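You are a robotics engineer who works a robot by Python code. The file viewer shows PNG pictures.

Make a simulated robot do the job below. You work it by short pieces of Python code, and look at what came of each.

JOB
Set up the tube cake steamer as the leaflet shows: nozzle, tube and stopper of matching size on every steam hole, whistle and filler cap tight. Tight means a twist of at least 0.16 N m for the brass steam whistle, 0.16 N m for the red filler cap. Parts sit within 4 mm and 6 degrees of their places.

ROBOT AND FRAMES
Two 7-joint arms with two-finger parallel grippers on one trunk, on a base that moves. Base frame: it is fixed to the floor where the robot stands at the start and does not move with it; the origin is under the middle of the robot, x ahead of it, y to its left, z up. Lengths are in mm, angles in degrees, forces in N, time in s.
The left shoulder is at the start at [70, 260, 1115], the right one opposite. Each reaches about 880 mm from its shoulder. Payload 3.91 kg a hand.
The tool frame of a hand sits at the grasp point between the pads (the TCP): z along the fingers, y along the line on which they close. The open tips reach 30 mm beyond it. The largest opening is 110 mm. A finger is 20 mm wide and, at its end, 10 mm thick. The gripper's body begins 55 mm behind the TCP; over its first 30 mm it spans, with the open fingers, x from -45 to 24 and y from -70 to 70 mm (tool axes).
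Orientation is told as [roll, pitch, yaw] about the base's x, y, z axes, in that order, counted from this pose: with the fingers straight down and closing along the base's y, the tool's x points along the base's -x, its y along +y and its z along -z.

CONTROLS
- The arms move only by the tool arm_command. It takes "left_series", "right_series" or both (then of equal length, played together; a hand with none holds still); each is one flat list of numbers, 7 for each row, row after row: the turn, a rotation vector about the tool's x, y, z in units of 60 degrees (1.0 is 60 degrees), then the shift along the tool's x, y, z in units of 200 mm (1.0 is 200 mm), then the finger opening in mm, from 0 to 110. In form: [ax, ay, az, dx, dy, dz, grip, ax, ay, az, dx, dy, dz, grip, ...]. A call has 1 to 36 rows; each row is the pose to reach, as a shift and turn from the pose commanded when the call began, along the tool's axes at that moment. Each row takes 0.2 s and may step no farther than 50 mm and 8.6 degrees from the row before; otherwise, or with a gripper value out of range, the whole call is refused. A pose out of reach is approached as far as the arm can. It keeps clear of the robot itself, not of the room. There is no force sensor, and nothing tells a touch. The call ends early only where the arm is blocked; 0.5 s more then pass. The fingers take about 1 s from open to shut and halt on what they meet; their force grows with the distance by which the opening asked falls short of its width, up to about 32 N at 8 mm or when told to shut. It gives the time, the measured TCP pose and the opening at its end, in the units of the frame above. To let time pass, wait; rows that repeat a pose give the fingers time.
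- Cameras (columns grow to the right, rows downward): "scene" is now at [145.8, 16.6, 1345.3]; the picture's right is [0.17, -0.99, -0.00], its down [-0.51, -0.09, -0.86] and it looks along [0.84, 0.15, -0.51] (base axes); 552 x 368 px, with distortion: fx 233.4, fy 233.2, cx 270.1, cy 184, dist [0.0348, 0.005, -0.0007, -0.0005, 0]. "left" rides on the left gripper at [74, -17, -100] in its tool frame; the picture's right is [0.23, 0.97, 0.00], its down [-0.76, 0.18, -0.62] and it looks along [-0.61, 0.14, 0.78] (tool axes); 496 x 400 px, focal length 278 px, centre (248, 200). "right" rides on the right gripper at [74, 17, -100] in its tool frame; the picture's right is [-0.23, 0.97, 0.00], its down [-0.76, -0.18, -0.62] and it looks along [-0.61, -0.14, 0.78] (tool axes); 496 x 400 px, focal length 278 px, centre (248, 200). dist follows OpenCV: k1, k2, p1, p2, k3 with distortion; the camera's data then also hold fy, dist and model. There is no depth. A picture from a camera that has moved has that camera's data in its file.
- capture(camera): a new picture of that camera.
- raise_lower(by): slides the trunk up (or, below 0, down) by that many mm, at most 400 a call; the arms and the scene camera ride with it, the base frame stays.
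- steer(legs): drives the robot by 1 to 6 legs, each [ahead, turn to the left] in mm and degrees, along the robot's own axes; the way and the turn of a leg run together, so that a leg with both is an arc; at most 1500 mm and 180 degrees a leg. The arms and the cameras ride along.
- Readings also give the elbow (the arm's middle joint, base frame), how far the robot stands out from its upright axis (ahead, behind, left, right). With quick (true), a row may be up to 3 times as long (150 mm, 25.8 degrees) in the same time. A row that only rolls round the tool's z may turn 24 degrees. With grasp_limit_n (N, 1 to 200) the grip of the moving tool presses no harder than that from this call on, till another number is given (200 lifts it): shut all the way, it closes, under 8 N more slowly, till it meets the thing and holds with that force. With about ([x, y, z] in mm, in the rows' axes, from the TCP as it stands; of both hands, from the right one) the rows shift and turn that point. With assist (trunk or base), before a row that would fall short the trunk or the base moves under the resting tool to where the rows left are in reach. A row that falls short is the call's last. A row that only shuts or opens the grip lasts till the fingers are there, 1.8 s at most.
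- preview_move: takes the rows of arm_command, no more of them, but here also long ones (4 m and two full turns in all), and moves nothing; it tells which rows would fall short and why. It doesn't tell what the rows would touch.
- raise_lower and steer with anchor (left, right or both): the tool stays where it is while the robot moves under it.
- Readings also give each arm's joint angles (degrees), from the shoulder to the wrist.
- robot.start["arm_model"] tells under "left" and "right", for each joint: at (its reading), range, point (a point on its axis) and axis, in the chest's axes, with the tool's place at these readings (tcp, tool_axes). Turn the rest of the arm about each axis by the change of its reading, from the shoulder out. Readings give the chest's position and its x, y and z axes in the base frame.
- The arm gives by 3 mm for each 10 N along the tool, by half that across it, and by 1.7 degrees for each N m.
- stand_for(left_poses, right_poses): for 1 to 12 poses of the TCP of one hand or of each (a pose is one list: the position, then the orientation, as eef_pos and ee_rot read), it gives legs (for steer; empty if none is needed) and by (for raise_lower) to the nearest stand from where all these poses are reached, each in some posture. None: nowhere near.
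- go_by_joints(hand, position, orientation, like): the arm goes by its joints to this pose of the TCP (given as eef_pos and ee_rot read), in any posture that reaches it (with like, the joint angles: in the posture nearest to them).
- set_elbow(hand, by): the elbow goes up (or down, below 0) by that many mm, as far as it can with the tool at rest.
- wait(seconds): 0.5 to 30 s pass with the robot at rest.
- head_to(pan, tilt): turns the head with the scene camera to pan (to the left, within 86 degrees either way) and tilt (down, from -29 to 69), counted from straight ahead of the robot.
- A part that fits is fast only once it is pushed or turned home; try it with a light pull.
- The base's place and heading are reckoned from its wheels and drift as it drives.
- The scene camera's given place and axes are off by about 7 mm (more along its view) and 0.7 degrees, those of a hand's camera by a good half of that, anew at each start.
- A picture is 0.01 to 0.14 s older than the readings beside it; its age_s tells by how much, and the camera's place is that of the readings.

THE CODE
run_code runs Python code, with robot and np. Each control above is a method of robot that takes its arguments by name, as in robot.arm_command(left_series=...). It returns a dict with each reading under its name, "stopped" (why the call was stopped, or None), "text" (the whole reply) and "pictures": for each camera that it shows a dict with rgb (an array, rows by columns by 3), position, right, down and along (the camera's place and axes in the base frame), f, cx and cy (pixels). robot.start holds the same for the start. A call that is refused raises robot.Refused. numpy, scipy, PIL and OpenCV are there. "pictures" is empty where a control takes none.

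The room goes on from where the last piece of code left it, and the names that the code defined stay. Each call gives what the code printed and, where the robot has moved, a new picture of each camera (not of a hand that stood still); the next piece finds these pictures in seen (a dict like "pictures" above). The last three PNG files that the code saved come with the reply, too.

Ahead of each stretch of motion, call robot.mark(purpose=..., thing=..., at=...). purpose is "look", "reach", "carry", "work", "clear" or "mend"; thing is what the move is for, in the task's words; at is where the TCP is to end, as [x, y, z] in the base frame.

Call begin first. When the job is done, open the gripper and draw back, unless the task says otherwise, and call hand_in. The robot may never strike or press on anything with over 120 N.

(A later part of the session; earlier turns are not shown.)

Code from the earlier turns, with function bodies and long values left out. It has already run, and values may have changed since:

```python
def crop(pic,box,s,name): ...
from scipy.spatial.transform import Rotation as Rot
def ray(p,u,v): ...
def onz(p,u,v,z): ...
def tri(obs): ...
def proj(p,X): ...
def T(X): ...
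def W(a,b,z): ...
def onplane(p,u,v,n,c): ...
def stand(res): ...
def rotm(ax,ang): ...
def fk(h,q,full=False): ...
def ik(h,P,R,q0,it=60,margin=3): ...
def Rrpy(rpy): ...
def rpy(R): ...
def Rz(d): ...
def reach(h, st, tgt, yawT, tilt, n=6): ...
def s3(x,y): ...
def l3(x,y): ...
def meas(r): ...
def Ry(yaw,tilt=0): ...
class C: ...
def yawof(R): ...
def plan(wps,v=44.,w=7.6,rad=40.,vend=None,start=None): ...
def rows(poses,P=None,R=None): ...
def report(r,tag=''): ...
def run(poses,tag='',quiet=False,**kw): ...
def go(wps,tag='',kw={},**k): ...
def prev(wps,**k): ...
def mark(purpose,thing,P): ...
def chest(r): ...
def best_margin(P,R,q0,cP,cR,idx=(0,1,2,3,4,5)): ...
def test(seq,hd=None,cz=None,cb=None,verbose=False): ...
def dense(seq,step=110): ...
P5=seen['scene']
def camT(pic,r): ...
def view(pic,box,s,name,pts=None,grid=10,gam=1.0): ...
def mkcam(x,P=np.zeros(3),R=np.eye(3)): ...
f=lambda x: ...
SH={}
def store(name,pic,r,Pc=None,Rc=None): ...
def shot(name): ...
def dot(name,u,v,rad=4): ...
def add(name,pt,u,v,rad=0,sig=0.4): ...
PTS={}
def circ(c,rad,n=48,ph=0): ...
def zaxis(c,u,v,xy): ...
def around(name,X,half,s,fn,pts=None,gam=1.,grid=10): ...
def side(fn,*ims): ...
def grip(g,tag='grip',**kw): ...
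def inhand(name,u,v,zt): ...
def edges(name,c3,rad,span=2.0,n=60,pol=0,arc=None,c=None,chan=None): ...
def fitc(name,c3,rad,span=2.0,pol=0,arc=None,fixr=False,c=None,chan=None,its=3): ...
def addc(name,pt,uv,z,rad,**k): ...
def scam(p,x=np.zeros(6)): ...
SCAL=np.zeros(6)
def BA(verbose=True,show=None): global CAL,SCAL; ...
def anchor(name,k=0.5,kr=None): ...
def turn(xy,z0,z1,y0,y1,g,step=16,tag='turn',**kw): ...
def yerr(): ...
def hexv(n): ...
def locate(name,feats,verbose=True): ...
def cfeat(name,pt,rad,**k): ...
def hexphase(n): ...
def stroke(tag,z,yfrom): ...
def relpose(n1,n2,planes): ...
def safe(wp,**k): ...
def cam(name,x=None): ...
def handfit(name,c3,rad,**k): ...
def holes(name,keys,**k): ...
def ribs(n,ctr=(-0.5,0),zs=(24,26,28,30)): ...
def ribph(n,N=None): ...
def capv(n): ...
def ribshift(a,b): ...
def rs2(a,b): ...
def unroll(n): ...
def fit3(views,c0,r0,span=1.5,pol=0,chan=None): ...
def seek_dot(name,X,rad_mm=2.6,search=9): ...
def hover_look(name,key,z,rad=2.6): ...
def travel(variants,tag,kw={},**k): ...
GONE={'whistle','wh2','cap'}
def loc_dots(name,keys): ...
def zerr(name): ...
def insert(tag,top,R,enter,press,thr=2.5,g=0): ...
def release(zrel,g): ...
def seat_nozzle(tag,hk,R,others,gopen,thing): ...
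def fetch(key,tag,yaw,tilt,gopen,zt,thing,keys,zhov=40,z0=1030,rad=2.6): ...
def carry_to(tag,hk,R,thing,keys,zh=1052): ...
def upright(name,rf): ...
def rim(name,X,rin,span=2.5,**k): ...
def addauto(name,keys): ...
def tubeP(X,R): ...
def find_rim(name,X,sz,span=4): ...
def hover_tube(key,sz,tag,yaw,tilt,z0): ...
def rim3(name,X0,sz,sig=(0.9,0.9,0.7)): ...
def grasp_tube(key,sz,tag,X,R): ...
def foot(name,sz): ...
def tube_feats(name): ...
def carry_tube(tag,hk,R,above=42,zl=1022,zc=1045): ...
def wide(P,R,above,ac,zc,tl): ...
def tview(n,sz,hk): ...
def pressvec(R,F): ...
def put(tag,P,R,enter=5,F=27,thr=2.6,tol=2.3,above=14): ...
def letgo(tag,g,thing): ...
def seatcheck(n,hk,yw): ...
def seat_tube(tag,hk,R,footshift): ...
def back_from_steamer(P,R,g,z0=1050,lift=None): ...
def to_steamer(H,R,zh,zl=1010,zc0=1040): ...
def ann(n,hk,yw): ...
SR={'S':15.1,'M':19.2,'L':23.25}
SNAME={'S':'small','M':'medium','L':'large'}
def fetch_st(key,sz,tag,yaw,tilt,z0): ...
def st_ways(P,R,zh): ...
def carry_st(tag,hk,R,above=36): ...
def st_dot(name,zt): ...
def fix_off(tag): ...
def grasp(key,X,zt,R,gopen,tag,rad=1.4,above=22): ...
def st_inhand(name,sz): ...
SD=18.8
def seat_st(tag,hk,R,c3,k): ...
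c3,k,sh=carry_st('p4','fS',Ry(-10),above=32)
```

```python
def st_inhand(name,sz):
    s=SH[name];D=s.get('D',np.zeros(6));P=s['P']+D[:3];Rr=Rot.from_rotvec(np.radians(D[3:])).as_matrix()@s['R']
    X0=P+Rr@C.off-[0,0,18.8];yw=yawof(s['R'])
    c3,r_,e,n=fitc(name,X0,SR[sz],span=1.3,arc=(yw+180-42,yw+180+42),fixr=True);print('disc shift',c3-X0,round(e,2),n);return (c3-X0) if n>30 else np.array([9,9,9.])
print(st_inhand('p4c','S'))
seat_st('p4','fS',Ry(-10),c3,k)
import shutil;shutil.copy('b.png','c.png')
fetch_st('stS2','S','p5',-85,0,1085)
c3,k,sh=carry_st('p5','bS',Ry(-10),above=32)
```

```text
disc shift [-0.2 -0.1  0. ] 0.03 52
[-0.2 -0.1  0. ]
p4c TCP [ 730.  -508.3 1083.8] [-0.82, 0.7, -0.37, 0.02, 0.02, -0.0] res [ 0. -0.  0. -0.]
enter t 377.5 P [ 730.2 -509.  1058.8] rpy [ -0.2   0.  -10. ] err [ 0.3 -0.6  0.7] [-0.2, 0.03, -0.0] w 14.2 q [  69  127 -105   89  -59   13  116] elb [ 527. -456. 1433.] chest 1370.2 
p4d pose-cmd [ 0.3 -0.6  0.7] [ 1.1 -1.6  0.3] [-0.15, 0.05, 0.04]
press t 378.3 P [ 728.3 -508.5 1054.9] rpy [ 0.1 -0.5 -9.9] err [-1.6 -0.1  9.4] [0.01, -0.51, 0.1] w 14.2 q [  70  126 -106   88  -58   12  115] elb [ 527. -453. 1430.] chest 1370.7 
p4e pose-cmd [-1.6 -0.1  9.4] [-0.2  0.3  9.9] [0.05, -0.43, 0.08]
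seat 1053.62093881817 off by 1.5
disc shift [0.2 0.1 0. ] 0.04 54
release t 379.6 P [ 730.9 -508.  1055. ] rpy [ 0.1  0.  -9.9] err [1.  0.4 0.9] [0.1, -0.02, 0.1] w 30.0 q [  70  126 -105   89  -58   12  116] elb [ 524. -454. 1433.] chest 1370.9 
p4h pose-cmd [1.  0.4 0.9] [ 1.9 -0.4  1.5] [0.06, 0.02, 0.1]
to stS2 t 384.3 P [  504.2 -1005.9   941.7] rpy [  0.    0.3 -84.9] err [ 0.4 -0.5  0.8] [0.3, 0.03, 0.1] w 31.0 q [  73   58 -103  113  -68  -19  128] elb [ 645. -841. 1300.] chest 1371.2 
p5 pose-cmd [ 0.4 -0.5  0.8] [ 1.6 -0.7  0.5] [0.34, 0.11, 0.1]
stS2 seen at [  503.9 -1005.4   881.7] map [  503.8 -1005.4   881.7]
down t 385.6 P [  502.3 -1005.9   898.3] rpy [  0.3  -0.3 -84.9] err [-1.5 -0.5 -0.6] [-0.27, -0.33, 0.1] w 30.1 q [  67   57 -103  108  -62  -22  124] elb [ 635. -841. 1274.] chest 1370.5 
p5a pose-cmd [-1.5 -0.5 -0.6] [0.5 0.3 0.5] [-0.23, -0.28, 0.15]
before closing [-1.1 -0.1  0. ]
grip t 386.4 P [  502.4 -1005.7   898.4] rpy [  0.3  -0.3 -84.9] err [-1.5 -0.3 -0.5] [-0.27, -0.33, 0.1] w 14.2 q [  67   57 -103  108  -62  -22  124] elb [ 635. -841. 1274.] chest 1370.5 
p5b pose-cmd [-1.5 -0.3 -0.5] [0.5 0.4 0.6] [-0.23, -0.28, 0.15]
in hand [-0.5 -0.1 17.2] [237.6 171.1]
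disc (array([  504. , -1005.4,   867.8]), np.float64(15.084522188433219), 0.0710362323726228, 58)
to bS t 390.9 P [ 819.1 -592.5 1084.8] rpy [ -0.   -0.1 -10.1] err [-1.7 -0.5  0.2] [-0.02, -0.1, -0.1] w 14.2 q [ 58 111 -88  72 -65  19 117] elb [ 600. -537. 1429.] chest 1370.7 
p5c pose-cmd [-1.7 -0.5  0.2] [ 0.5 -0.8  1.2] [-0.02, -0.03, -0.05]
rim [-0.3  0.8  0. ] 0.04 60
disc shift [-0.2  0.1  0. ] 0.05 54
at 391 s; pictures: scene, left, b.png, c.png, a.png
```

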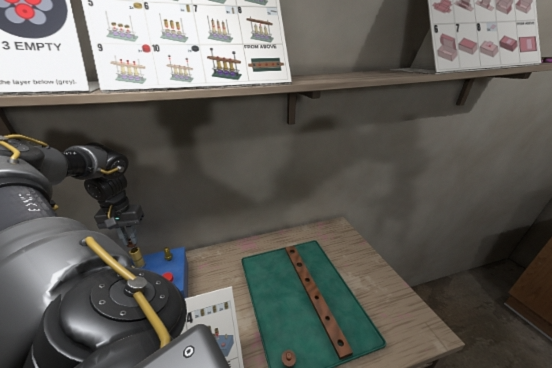

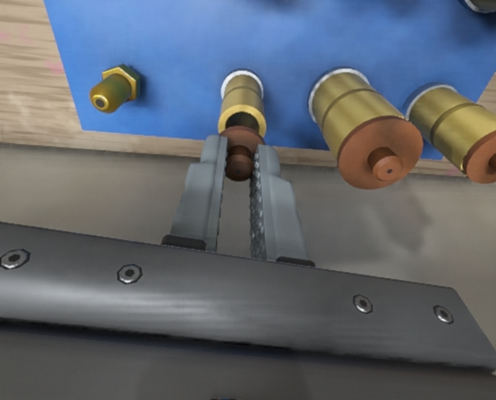

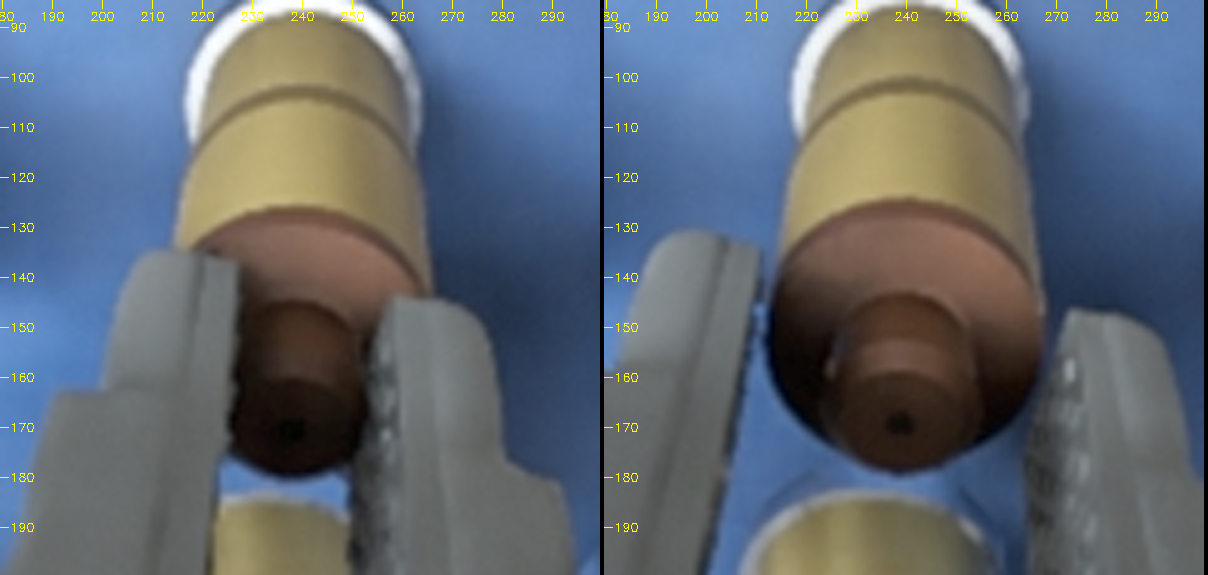

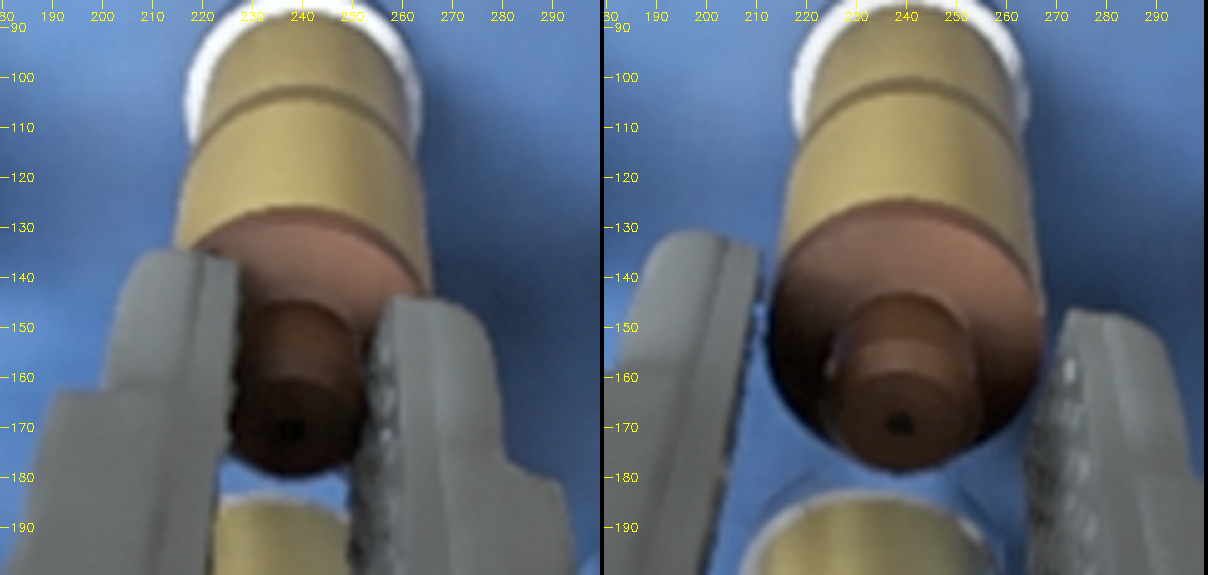

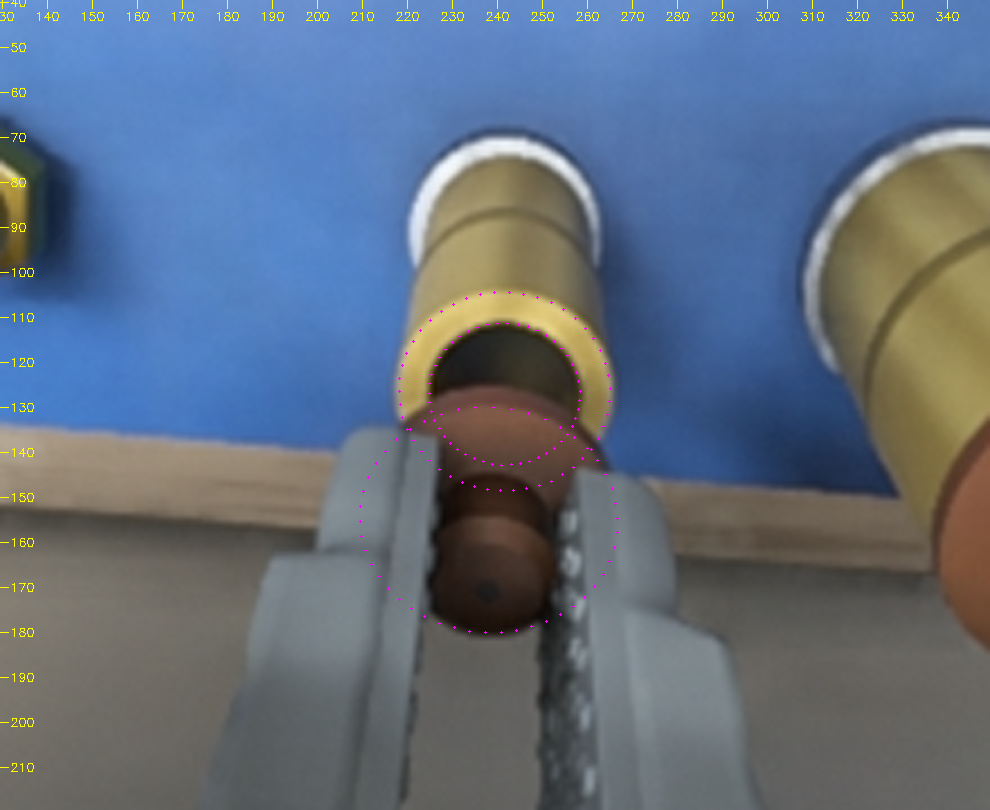

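```python
assert np.abs(sh).max()<1
seat_st('p5','bS',Ry(-10),c3,k)
cP,cR=chest(C.r)
leaf=np.array([(350,-858,855)+(np.array([490,-861,1127.])-np.array([350,-858,855]))*t for t in np.linspace(0,1,30)])
for q0 in ([67,57,-103,108,-62,-22,124],[74,39,-111,114,-66,-24,146],[50,60,-90,120,-70,-30,100]):
  for zt in (899,941,1000):
    q,e=ik('left',cR.T@(np.array([420,-981.5,zt])-cP),cR.T@Ry(-150),np.array(q0)-[0,0,0,0,0,0,60])
    p,Rr,pts,_=fk('left',q,True);pts=cP+pts@cR.T
    line=np.vstack([np.linspace(pts[i],pts[i+1],10) for i in (3,4,5)])
    print(zt,q.round(),'J5 at',pts[4].round(),'to leaflet edge',np.linalg.norm(line[:,None]-leaf[None],axis=2).min().round())
print(onz(scam(seen['scene'],SCAL),233.5,285.5,1125))
```

```text
p5c TCP [ 820.4 -593.4 1085.4] [0.24, -0.76, 0.1, -0.02, -0.01, -0.0] res [-0.  0. -0.  0.]
enter t 392.3 P [ 821.2 -591.7 1056.3] rpy [ -0.1  -0.1 -10.1] err [ 0.5  0.3 -1.8] [-0.12, -0.08, -0.1] w 14.2 q [ 60 109 -95  71 -60  20 118] elb [ 608. -541. 1419.] chest 1370.7 
p5d pose-cmd [ 0.5  0.3 -1.8] [ 2.8 -0.8 -1.7] [-0.11, -0.07, -0.1]
press t 393.3 P [ 820.  -591.1 1053.3] rpy [ 0.1 -0.5 -9.9] err [-0.7  0.9  7.8] [0.01, -0.51, 0.1] w 14.2 q [ 60 109 -96  71 -59  20 118] elb [ 606. -545. 1416.] chest 1371.4 
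p5e pose-cmd [-0.7  0.9  7.8] [-0.2  1.1  9. ] [-0.03, -0.5, 0.12]
seat 1053.553376093484 off by 0.3
disc shift [0.8 0.1 0. ] 0.03 59
release t 394.1 P [ 820.9 -592.8 1053.6] rpy [ 0.2  0.  -9.9] err [ 0.2 -0.8 -0.5] [0.2, -0.03, 0.1] w 30.3 q [ 60 109 -95  71 -60  19 118] elb [ 605. -544. 1417.] chest 1372.1 
p5h pose-cmd [ 0.2 -0.8 -0.5] [ 2.  -0.4  0.3] [0.12, -0.06, 0.08]
899 [  65.   50. -105.  119.  -66.  -30.   76.] J5 at [  447. -1010.  1156.] to leaflet edge 119.0
941 [  70.   51. -104.  126.  -73.  -27.   83.] J5 at [  441. -1010.  1200.] to leaflet edge 127.0
1000 [  78.   52. -101.  134.  -80.  -20.   92.] J5 at [  432. -1005.  1263.] to leaflet edge 138.0
899 [  70.   49. -114.  119.  -61.  -29.   77.] J5 at [  446. -1009.  1157.] to leaflet edge 123.0
941 [  76.   50. -113.  126.  -67.  -27.   84.] J5 at [  441. -1009.  1200.] to leaflet edge 127.0
1000 [  84.   51. -111.  134.  -74.  -20.   92.] J5 at [  432. -1005.  1263.] to leaflet edge 138.0
899 [ 54.  51. -88. 118. -76. -32.  75.] J5 at [  449. -1011.  1155.] to leaflet edge 100.0
941 [ 61.  52. -90. 125. -81. -28.  83.] J5 at [  442. -1010.  1199.] to leaflet edge 127.0
1000 [  77.   52. -100.  134.  -81.  -20.   92.] J5 at [  432. -1005.  1263.] to leaflet edge 138.0
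[ 492.6 -867.7 1125. ]
at 394 s; pictures: scene, left, b.png
```

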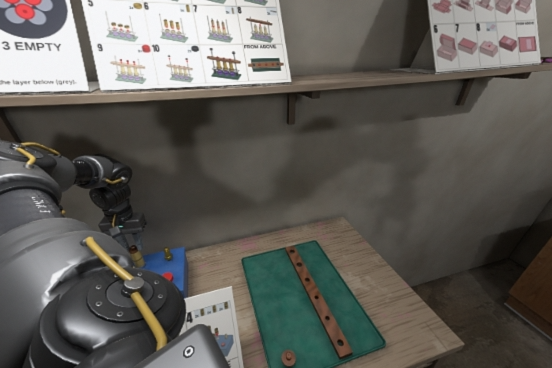

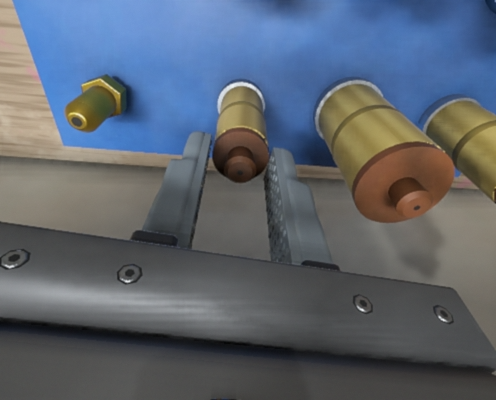

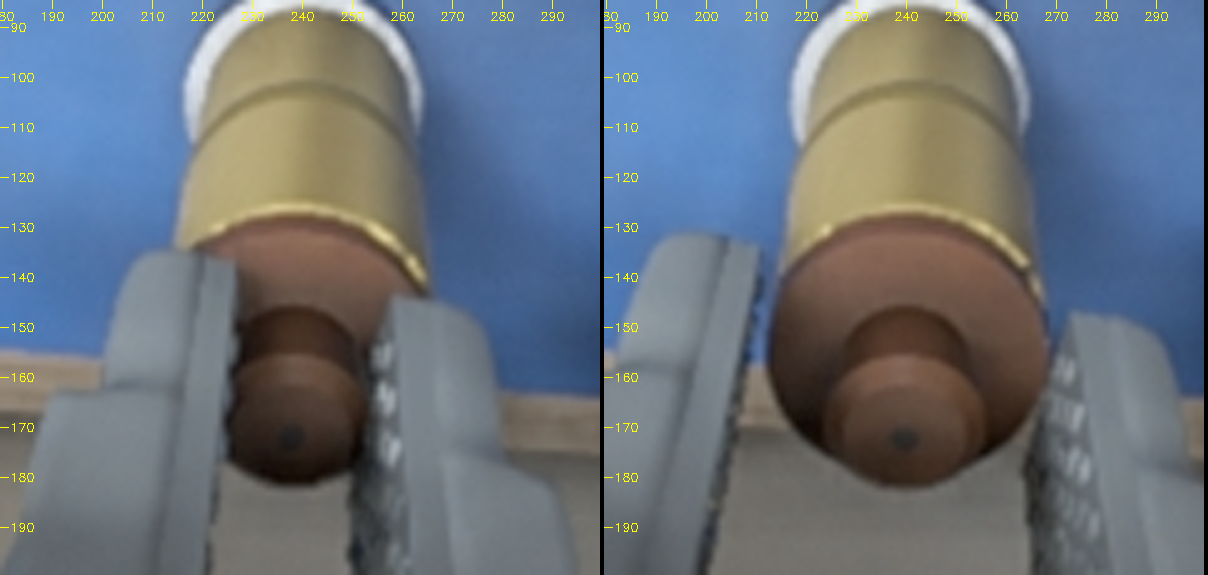

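```python
fetch_st('stL2','M','p6',-150,0,1084)
c3,k,sh=carry_st('p6','fM',Ry(-20),above=30)
assert np.abs(sh).max()<1.2
seat_st('p6','fM',Ry(-20),c3,k)
```

```text
to stL2 t 400.3 P [ 419.7 -980.8  939.1] rpy [  -0.1   -0.2 -150. ] err [-0.6  0.7 -1.8] [-0.01, 0.22, -0.0] w 30.9 q [  75   50 -112  126  -68  -27   84] elb [ 622. -892. 1291.] chest 1369.1 
p6 pose-cmd [-0.6  0.7 -1.8] [ 0.   2.6 -1.2] [0.05, 0.18, -0.02]
stL2 seen at [ 420.5 -980.6  881.7] map [ 420.3 -981.5  881.7]
down t 401.7 P [ 419.4 -980.2  898.5] rpy [   0.3    0.2 -150.1] err [-1.   0.9 -0.4] [-0.16, -0.32, -0.1] w 30.2 q [  69   49 -112  120  -63  -30   78] elb [ 613. -889. 1260.] chest 1369.1 
p6a pose-cmd [-1.   0.9 -0.4] [ 0.2  0.  -0.5] [-0.08, -0.38, -0.14]
before closing [ 0.2 -0.2  0. ]
grip t 402.5 P [ 419.4 -980.3  898.5] rpy [   0.3    0.2 -150.1] err [-1.   0.8 -0.4] [-0.16, -0.32, -0.1] w 14.0 q [  69   49 -112  120  -63  -30   78] elb [ 613. -889. 1260.] chest 1369.1 
p6b pose-cmd [-1.   0.8 -0.4] [ 0.3 -0.1 -0.5] [-0.08, -0.38, -0.14]
in hand [ 0.2  0.1 16.9] [238.4 170.5]
disc (array([ 420.6, -980.6,  867.8]), np.float64(19.0853118741305), 0.04649973614865743, 60)
to fM t 407.5 P [ 726.7 -588.5 1092.3] rpy [ -0.3  -0.1 -19.9] err [-0.4  0.2 -0.3] [-0.32, 0.01, 0.1] w 14.0 q [ 66 125 -91  99 -66  10 118] elb [ 537. -469. 1444.] chest 1365.6 
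p6c pose-cmd [-0.4  0.2 -0.3] [0.5 0.9 0.5] [-0.32, 0.01, 0.1]
rim [-0.2  0.1  0. ] 0.04 60
disc shift [-0.  -0.4  0. ] 0.04 54
p6c TCP [ 727.3 -588.3 1092.7] [0.14, -0.12, 0.07, -0.0, -0.0, 0.0] res [-0.  0. -0.  0.]
enter t 409.0 P [ 728.2 -589.3 1066.7] rpy [  0.3  -0.1 -20.1] err [ 1.  -0.6 -1.4] [0.25, -0.2, -0.1] w 14.0 q [ 67 123 -96  99 -63   8 118] elb [ 545. -475. 1433.] chest 1365.6 
p6d pose-cmd [ 1.  -0.6 -1.4] [ 0.7 -1.  -0.6] [0.2, -0.17, -0.1]
press t 409.8 P [ 726.3 -589.3 1063.9] rpy [  0.5  -0.6 -20. ] err [-0.8 -0.6  8.4] [0.26, -0.73, 0.0] w 14.1 q [ 68 123 -97  98 -62   8 118] elb [ 548. -473. 1429.] chest 1365.3 
p6e pose-cmd [-0.8 -0.6  8.4] [ 0.6 -0.2  9.3] [0.23, -0.7, 0.03]
seat 1063.5518389340082 off by 0.8
disc shift [ 0.4 -0.3  0. ] 0.05 60
release t 410.7 P [ 728.  -590.9 1063.6] rpy [  0.3   0.  -20. ] err [ 0.9 -2.2 -0.5] [0.28, -0.1, -0.0] w 30.1 q [ 67 123 -96  99 -63   8 118] elb [ 548. -474. 1433.] chest 1366.8 
p6h pose-cmd [ 0.9 -2.2 -0.5] [ 1.4 -1.2 -0.1] [0.33, -0.1, 0.01]
at 411 s; pictures: scene, left, a.png, b.png
```

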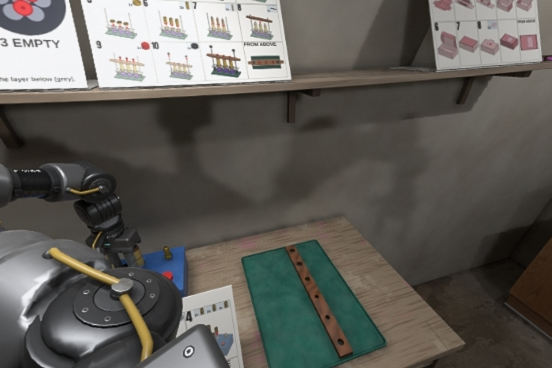

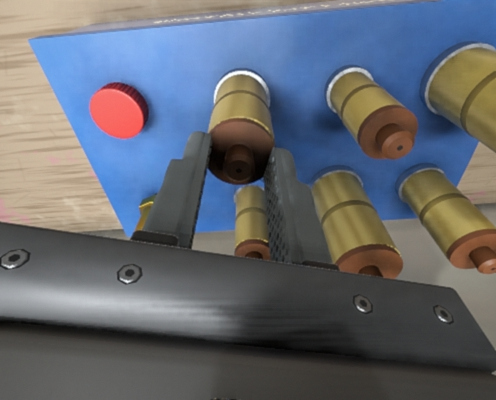

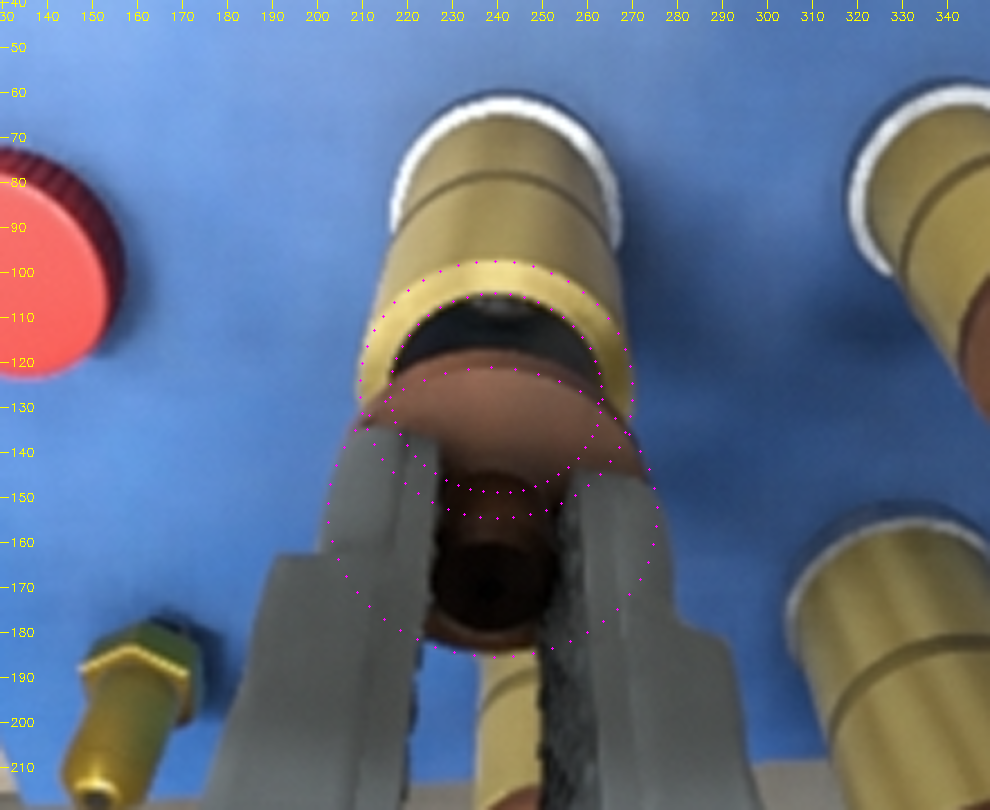

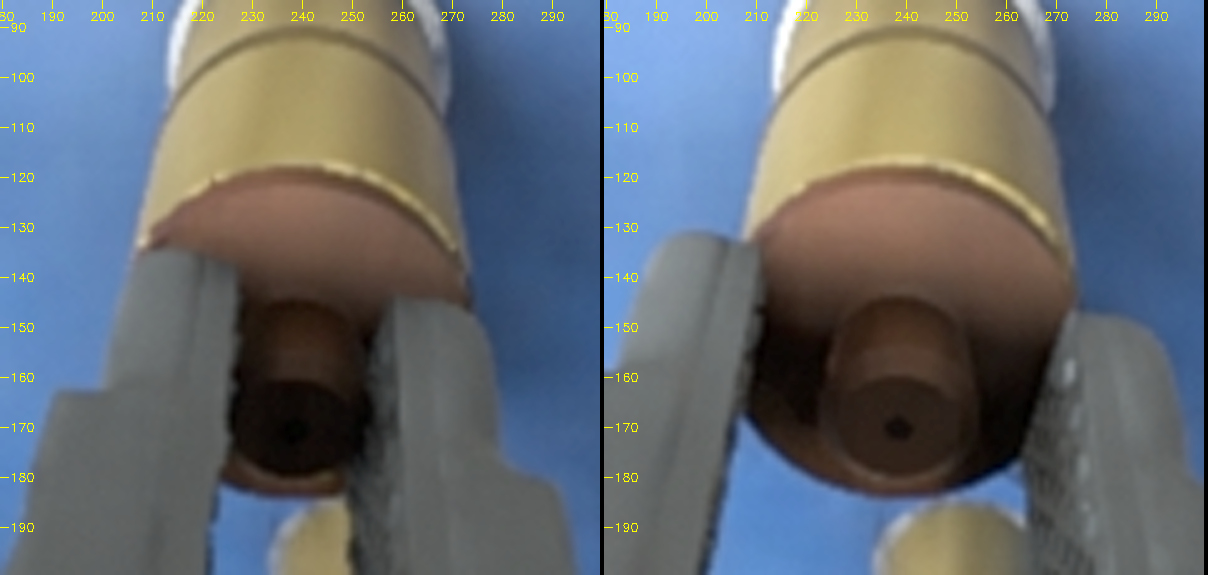

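```python
vs=[[((C.P[0],C.P[1],1110),C.R,32),((a,b,z),Ry(-12),110)] for a,b,z in [(735,-560,1185),(750,-560,1170),(740,-570,1150)]]
mark('clear','tube cake steamer',(735,-560,1185))
travel(vs,'clear',rad=25);shot('z')
c=cam('z');ks=[k for k in PTS if k[0]=='K']
for k in ks:
    d=seek_dot('z',PTS[k],1.4,search=4);print(k,proj(c,PTS[k]),d,None if d is None else onz(c,*d,PTS[k][2])-PTS[k])
view(c,(60,0,440,260),3,'a.png',grid=0)
side('b.png',view(P5,(130,200,420,368),2.6,None,grid=0),view(seen['scene'],(130,200,420,368),2.6,None,grid=0))
```

```text
clear t 412.4 P [ 735.5 -561.8 1185.2] rpy [  0.2  -0.4 -12.2] err [ 0.5 -1.8  0.2] [0.11, -0.43, -0.2] w 109.5 q [ 53 131 -78  96 -69  21 121] elb [ 514. -475. 1513.] chest 1369.7 
z pose-cmd [ 0.5 -1.8  0.2] [1.6 0.4 0.2] [0.13, -0.33, -0.22]
KbM [364.1 181.1] [360.6 188.7] [ 9.9 -1.   0. ]
KbL [289.  183.3] [290.5 184.1] [1.  1.6 0. ]
KfL [405.6  91.8] [408.7  92.2] [0.2 2.5 0. ]
KfS [302.7  78.9] [304.1  80.3] [1.1 1.4 0. ]
KbS [210.7 169. ] [212.  170.8] [2.2 1.2 0. ]
KfM [206.1  77.4] [206.1  78.5] [ 0.8 -0.1  0. ]
at 412 s; pictures: scene, left, a.png, b.png
```

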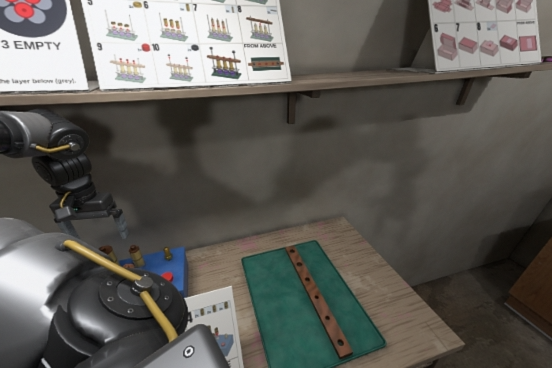

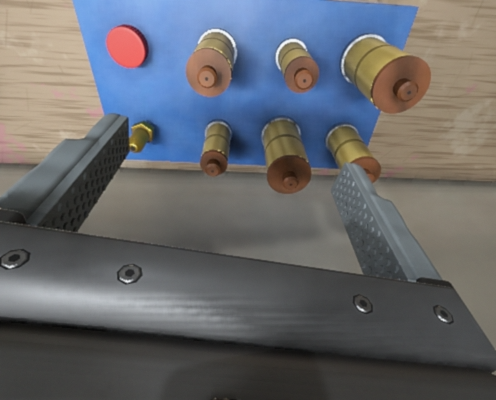

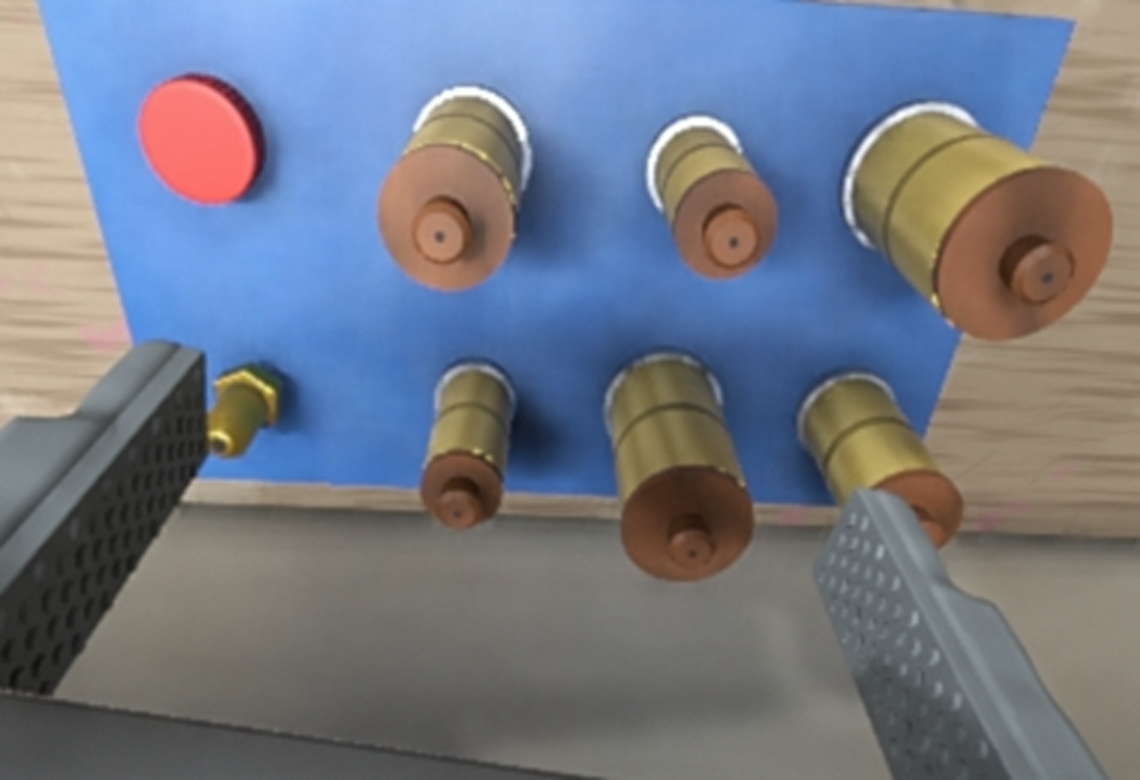

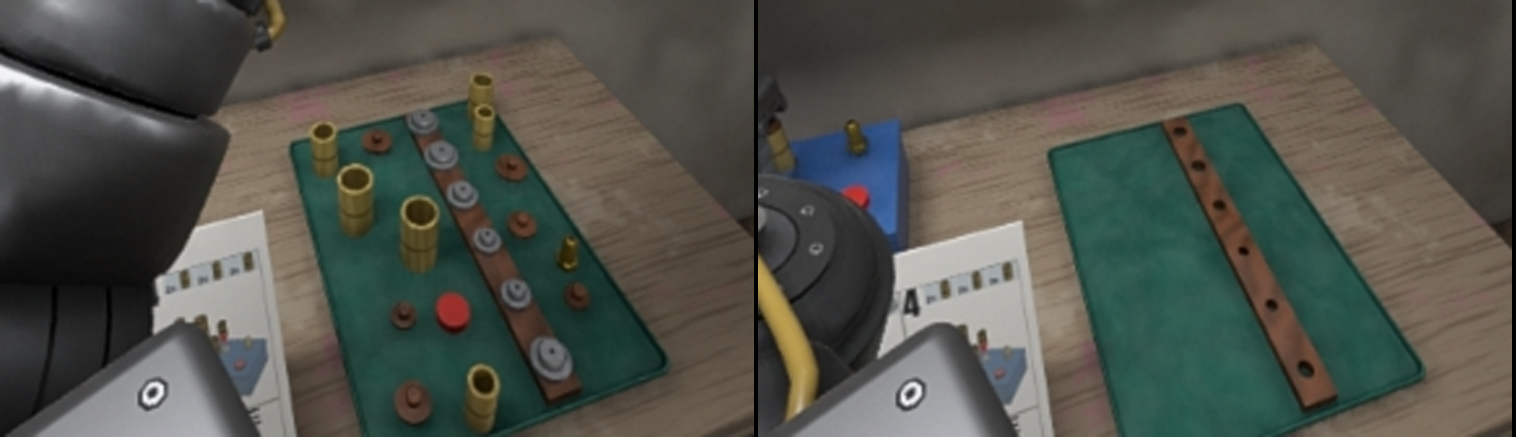

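Request:
hand_in()

```text
Handed in.
```

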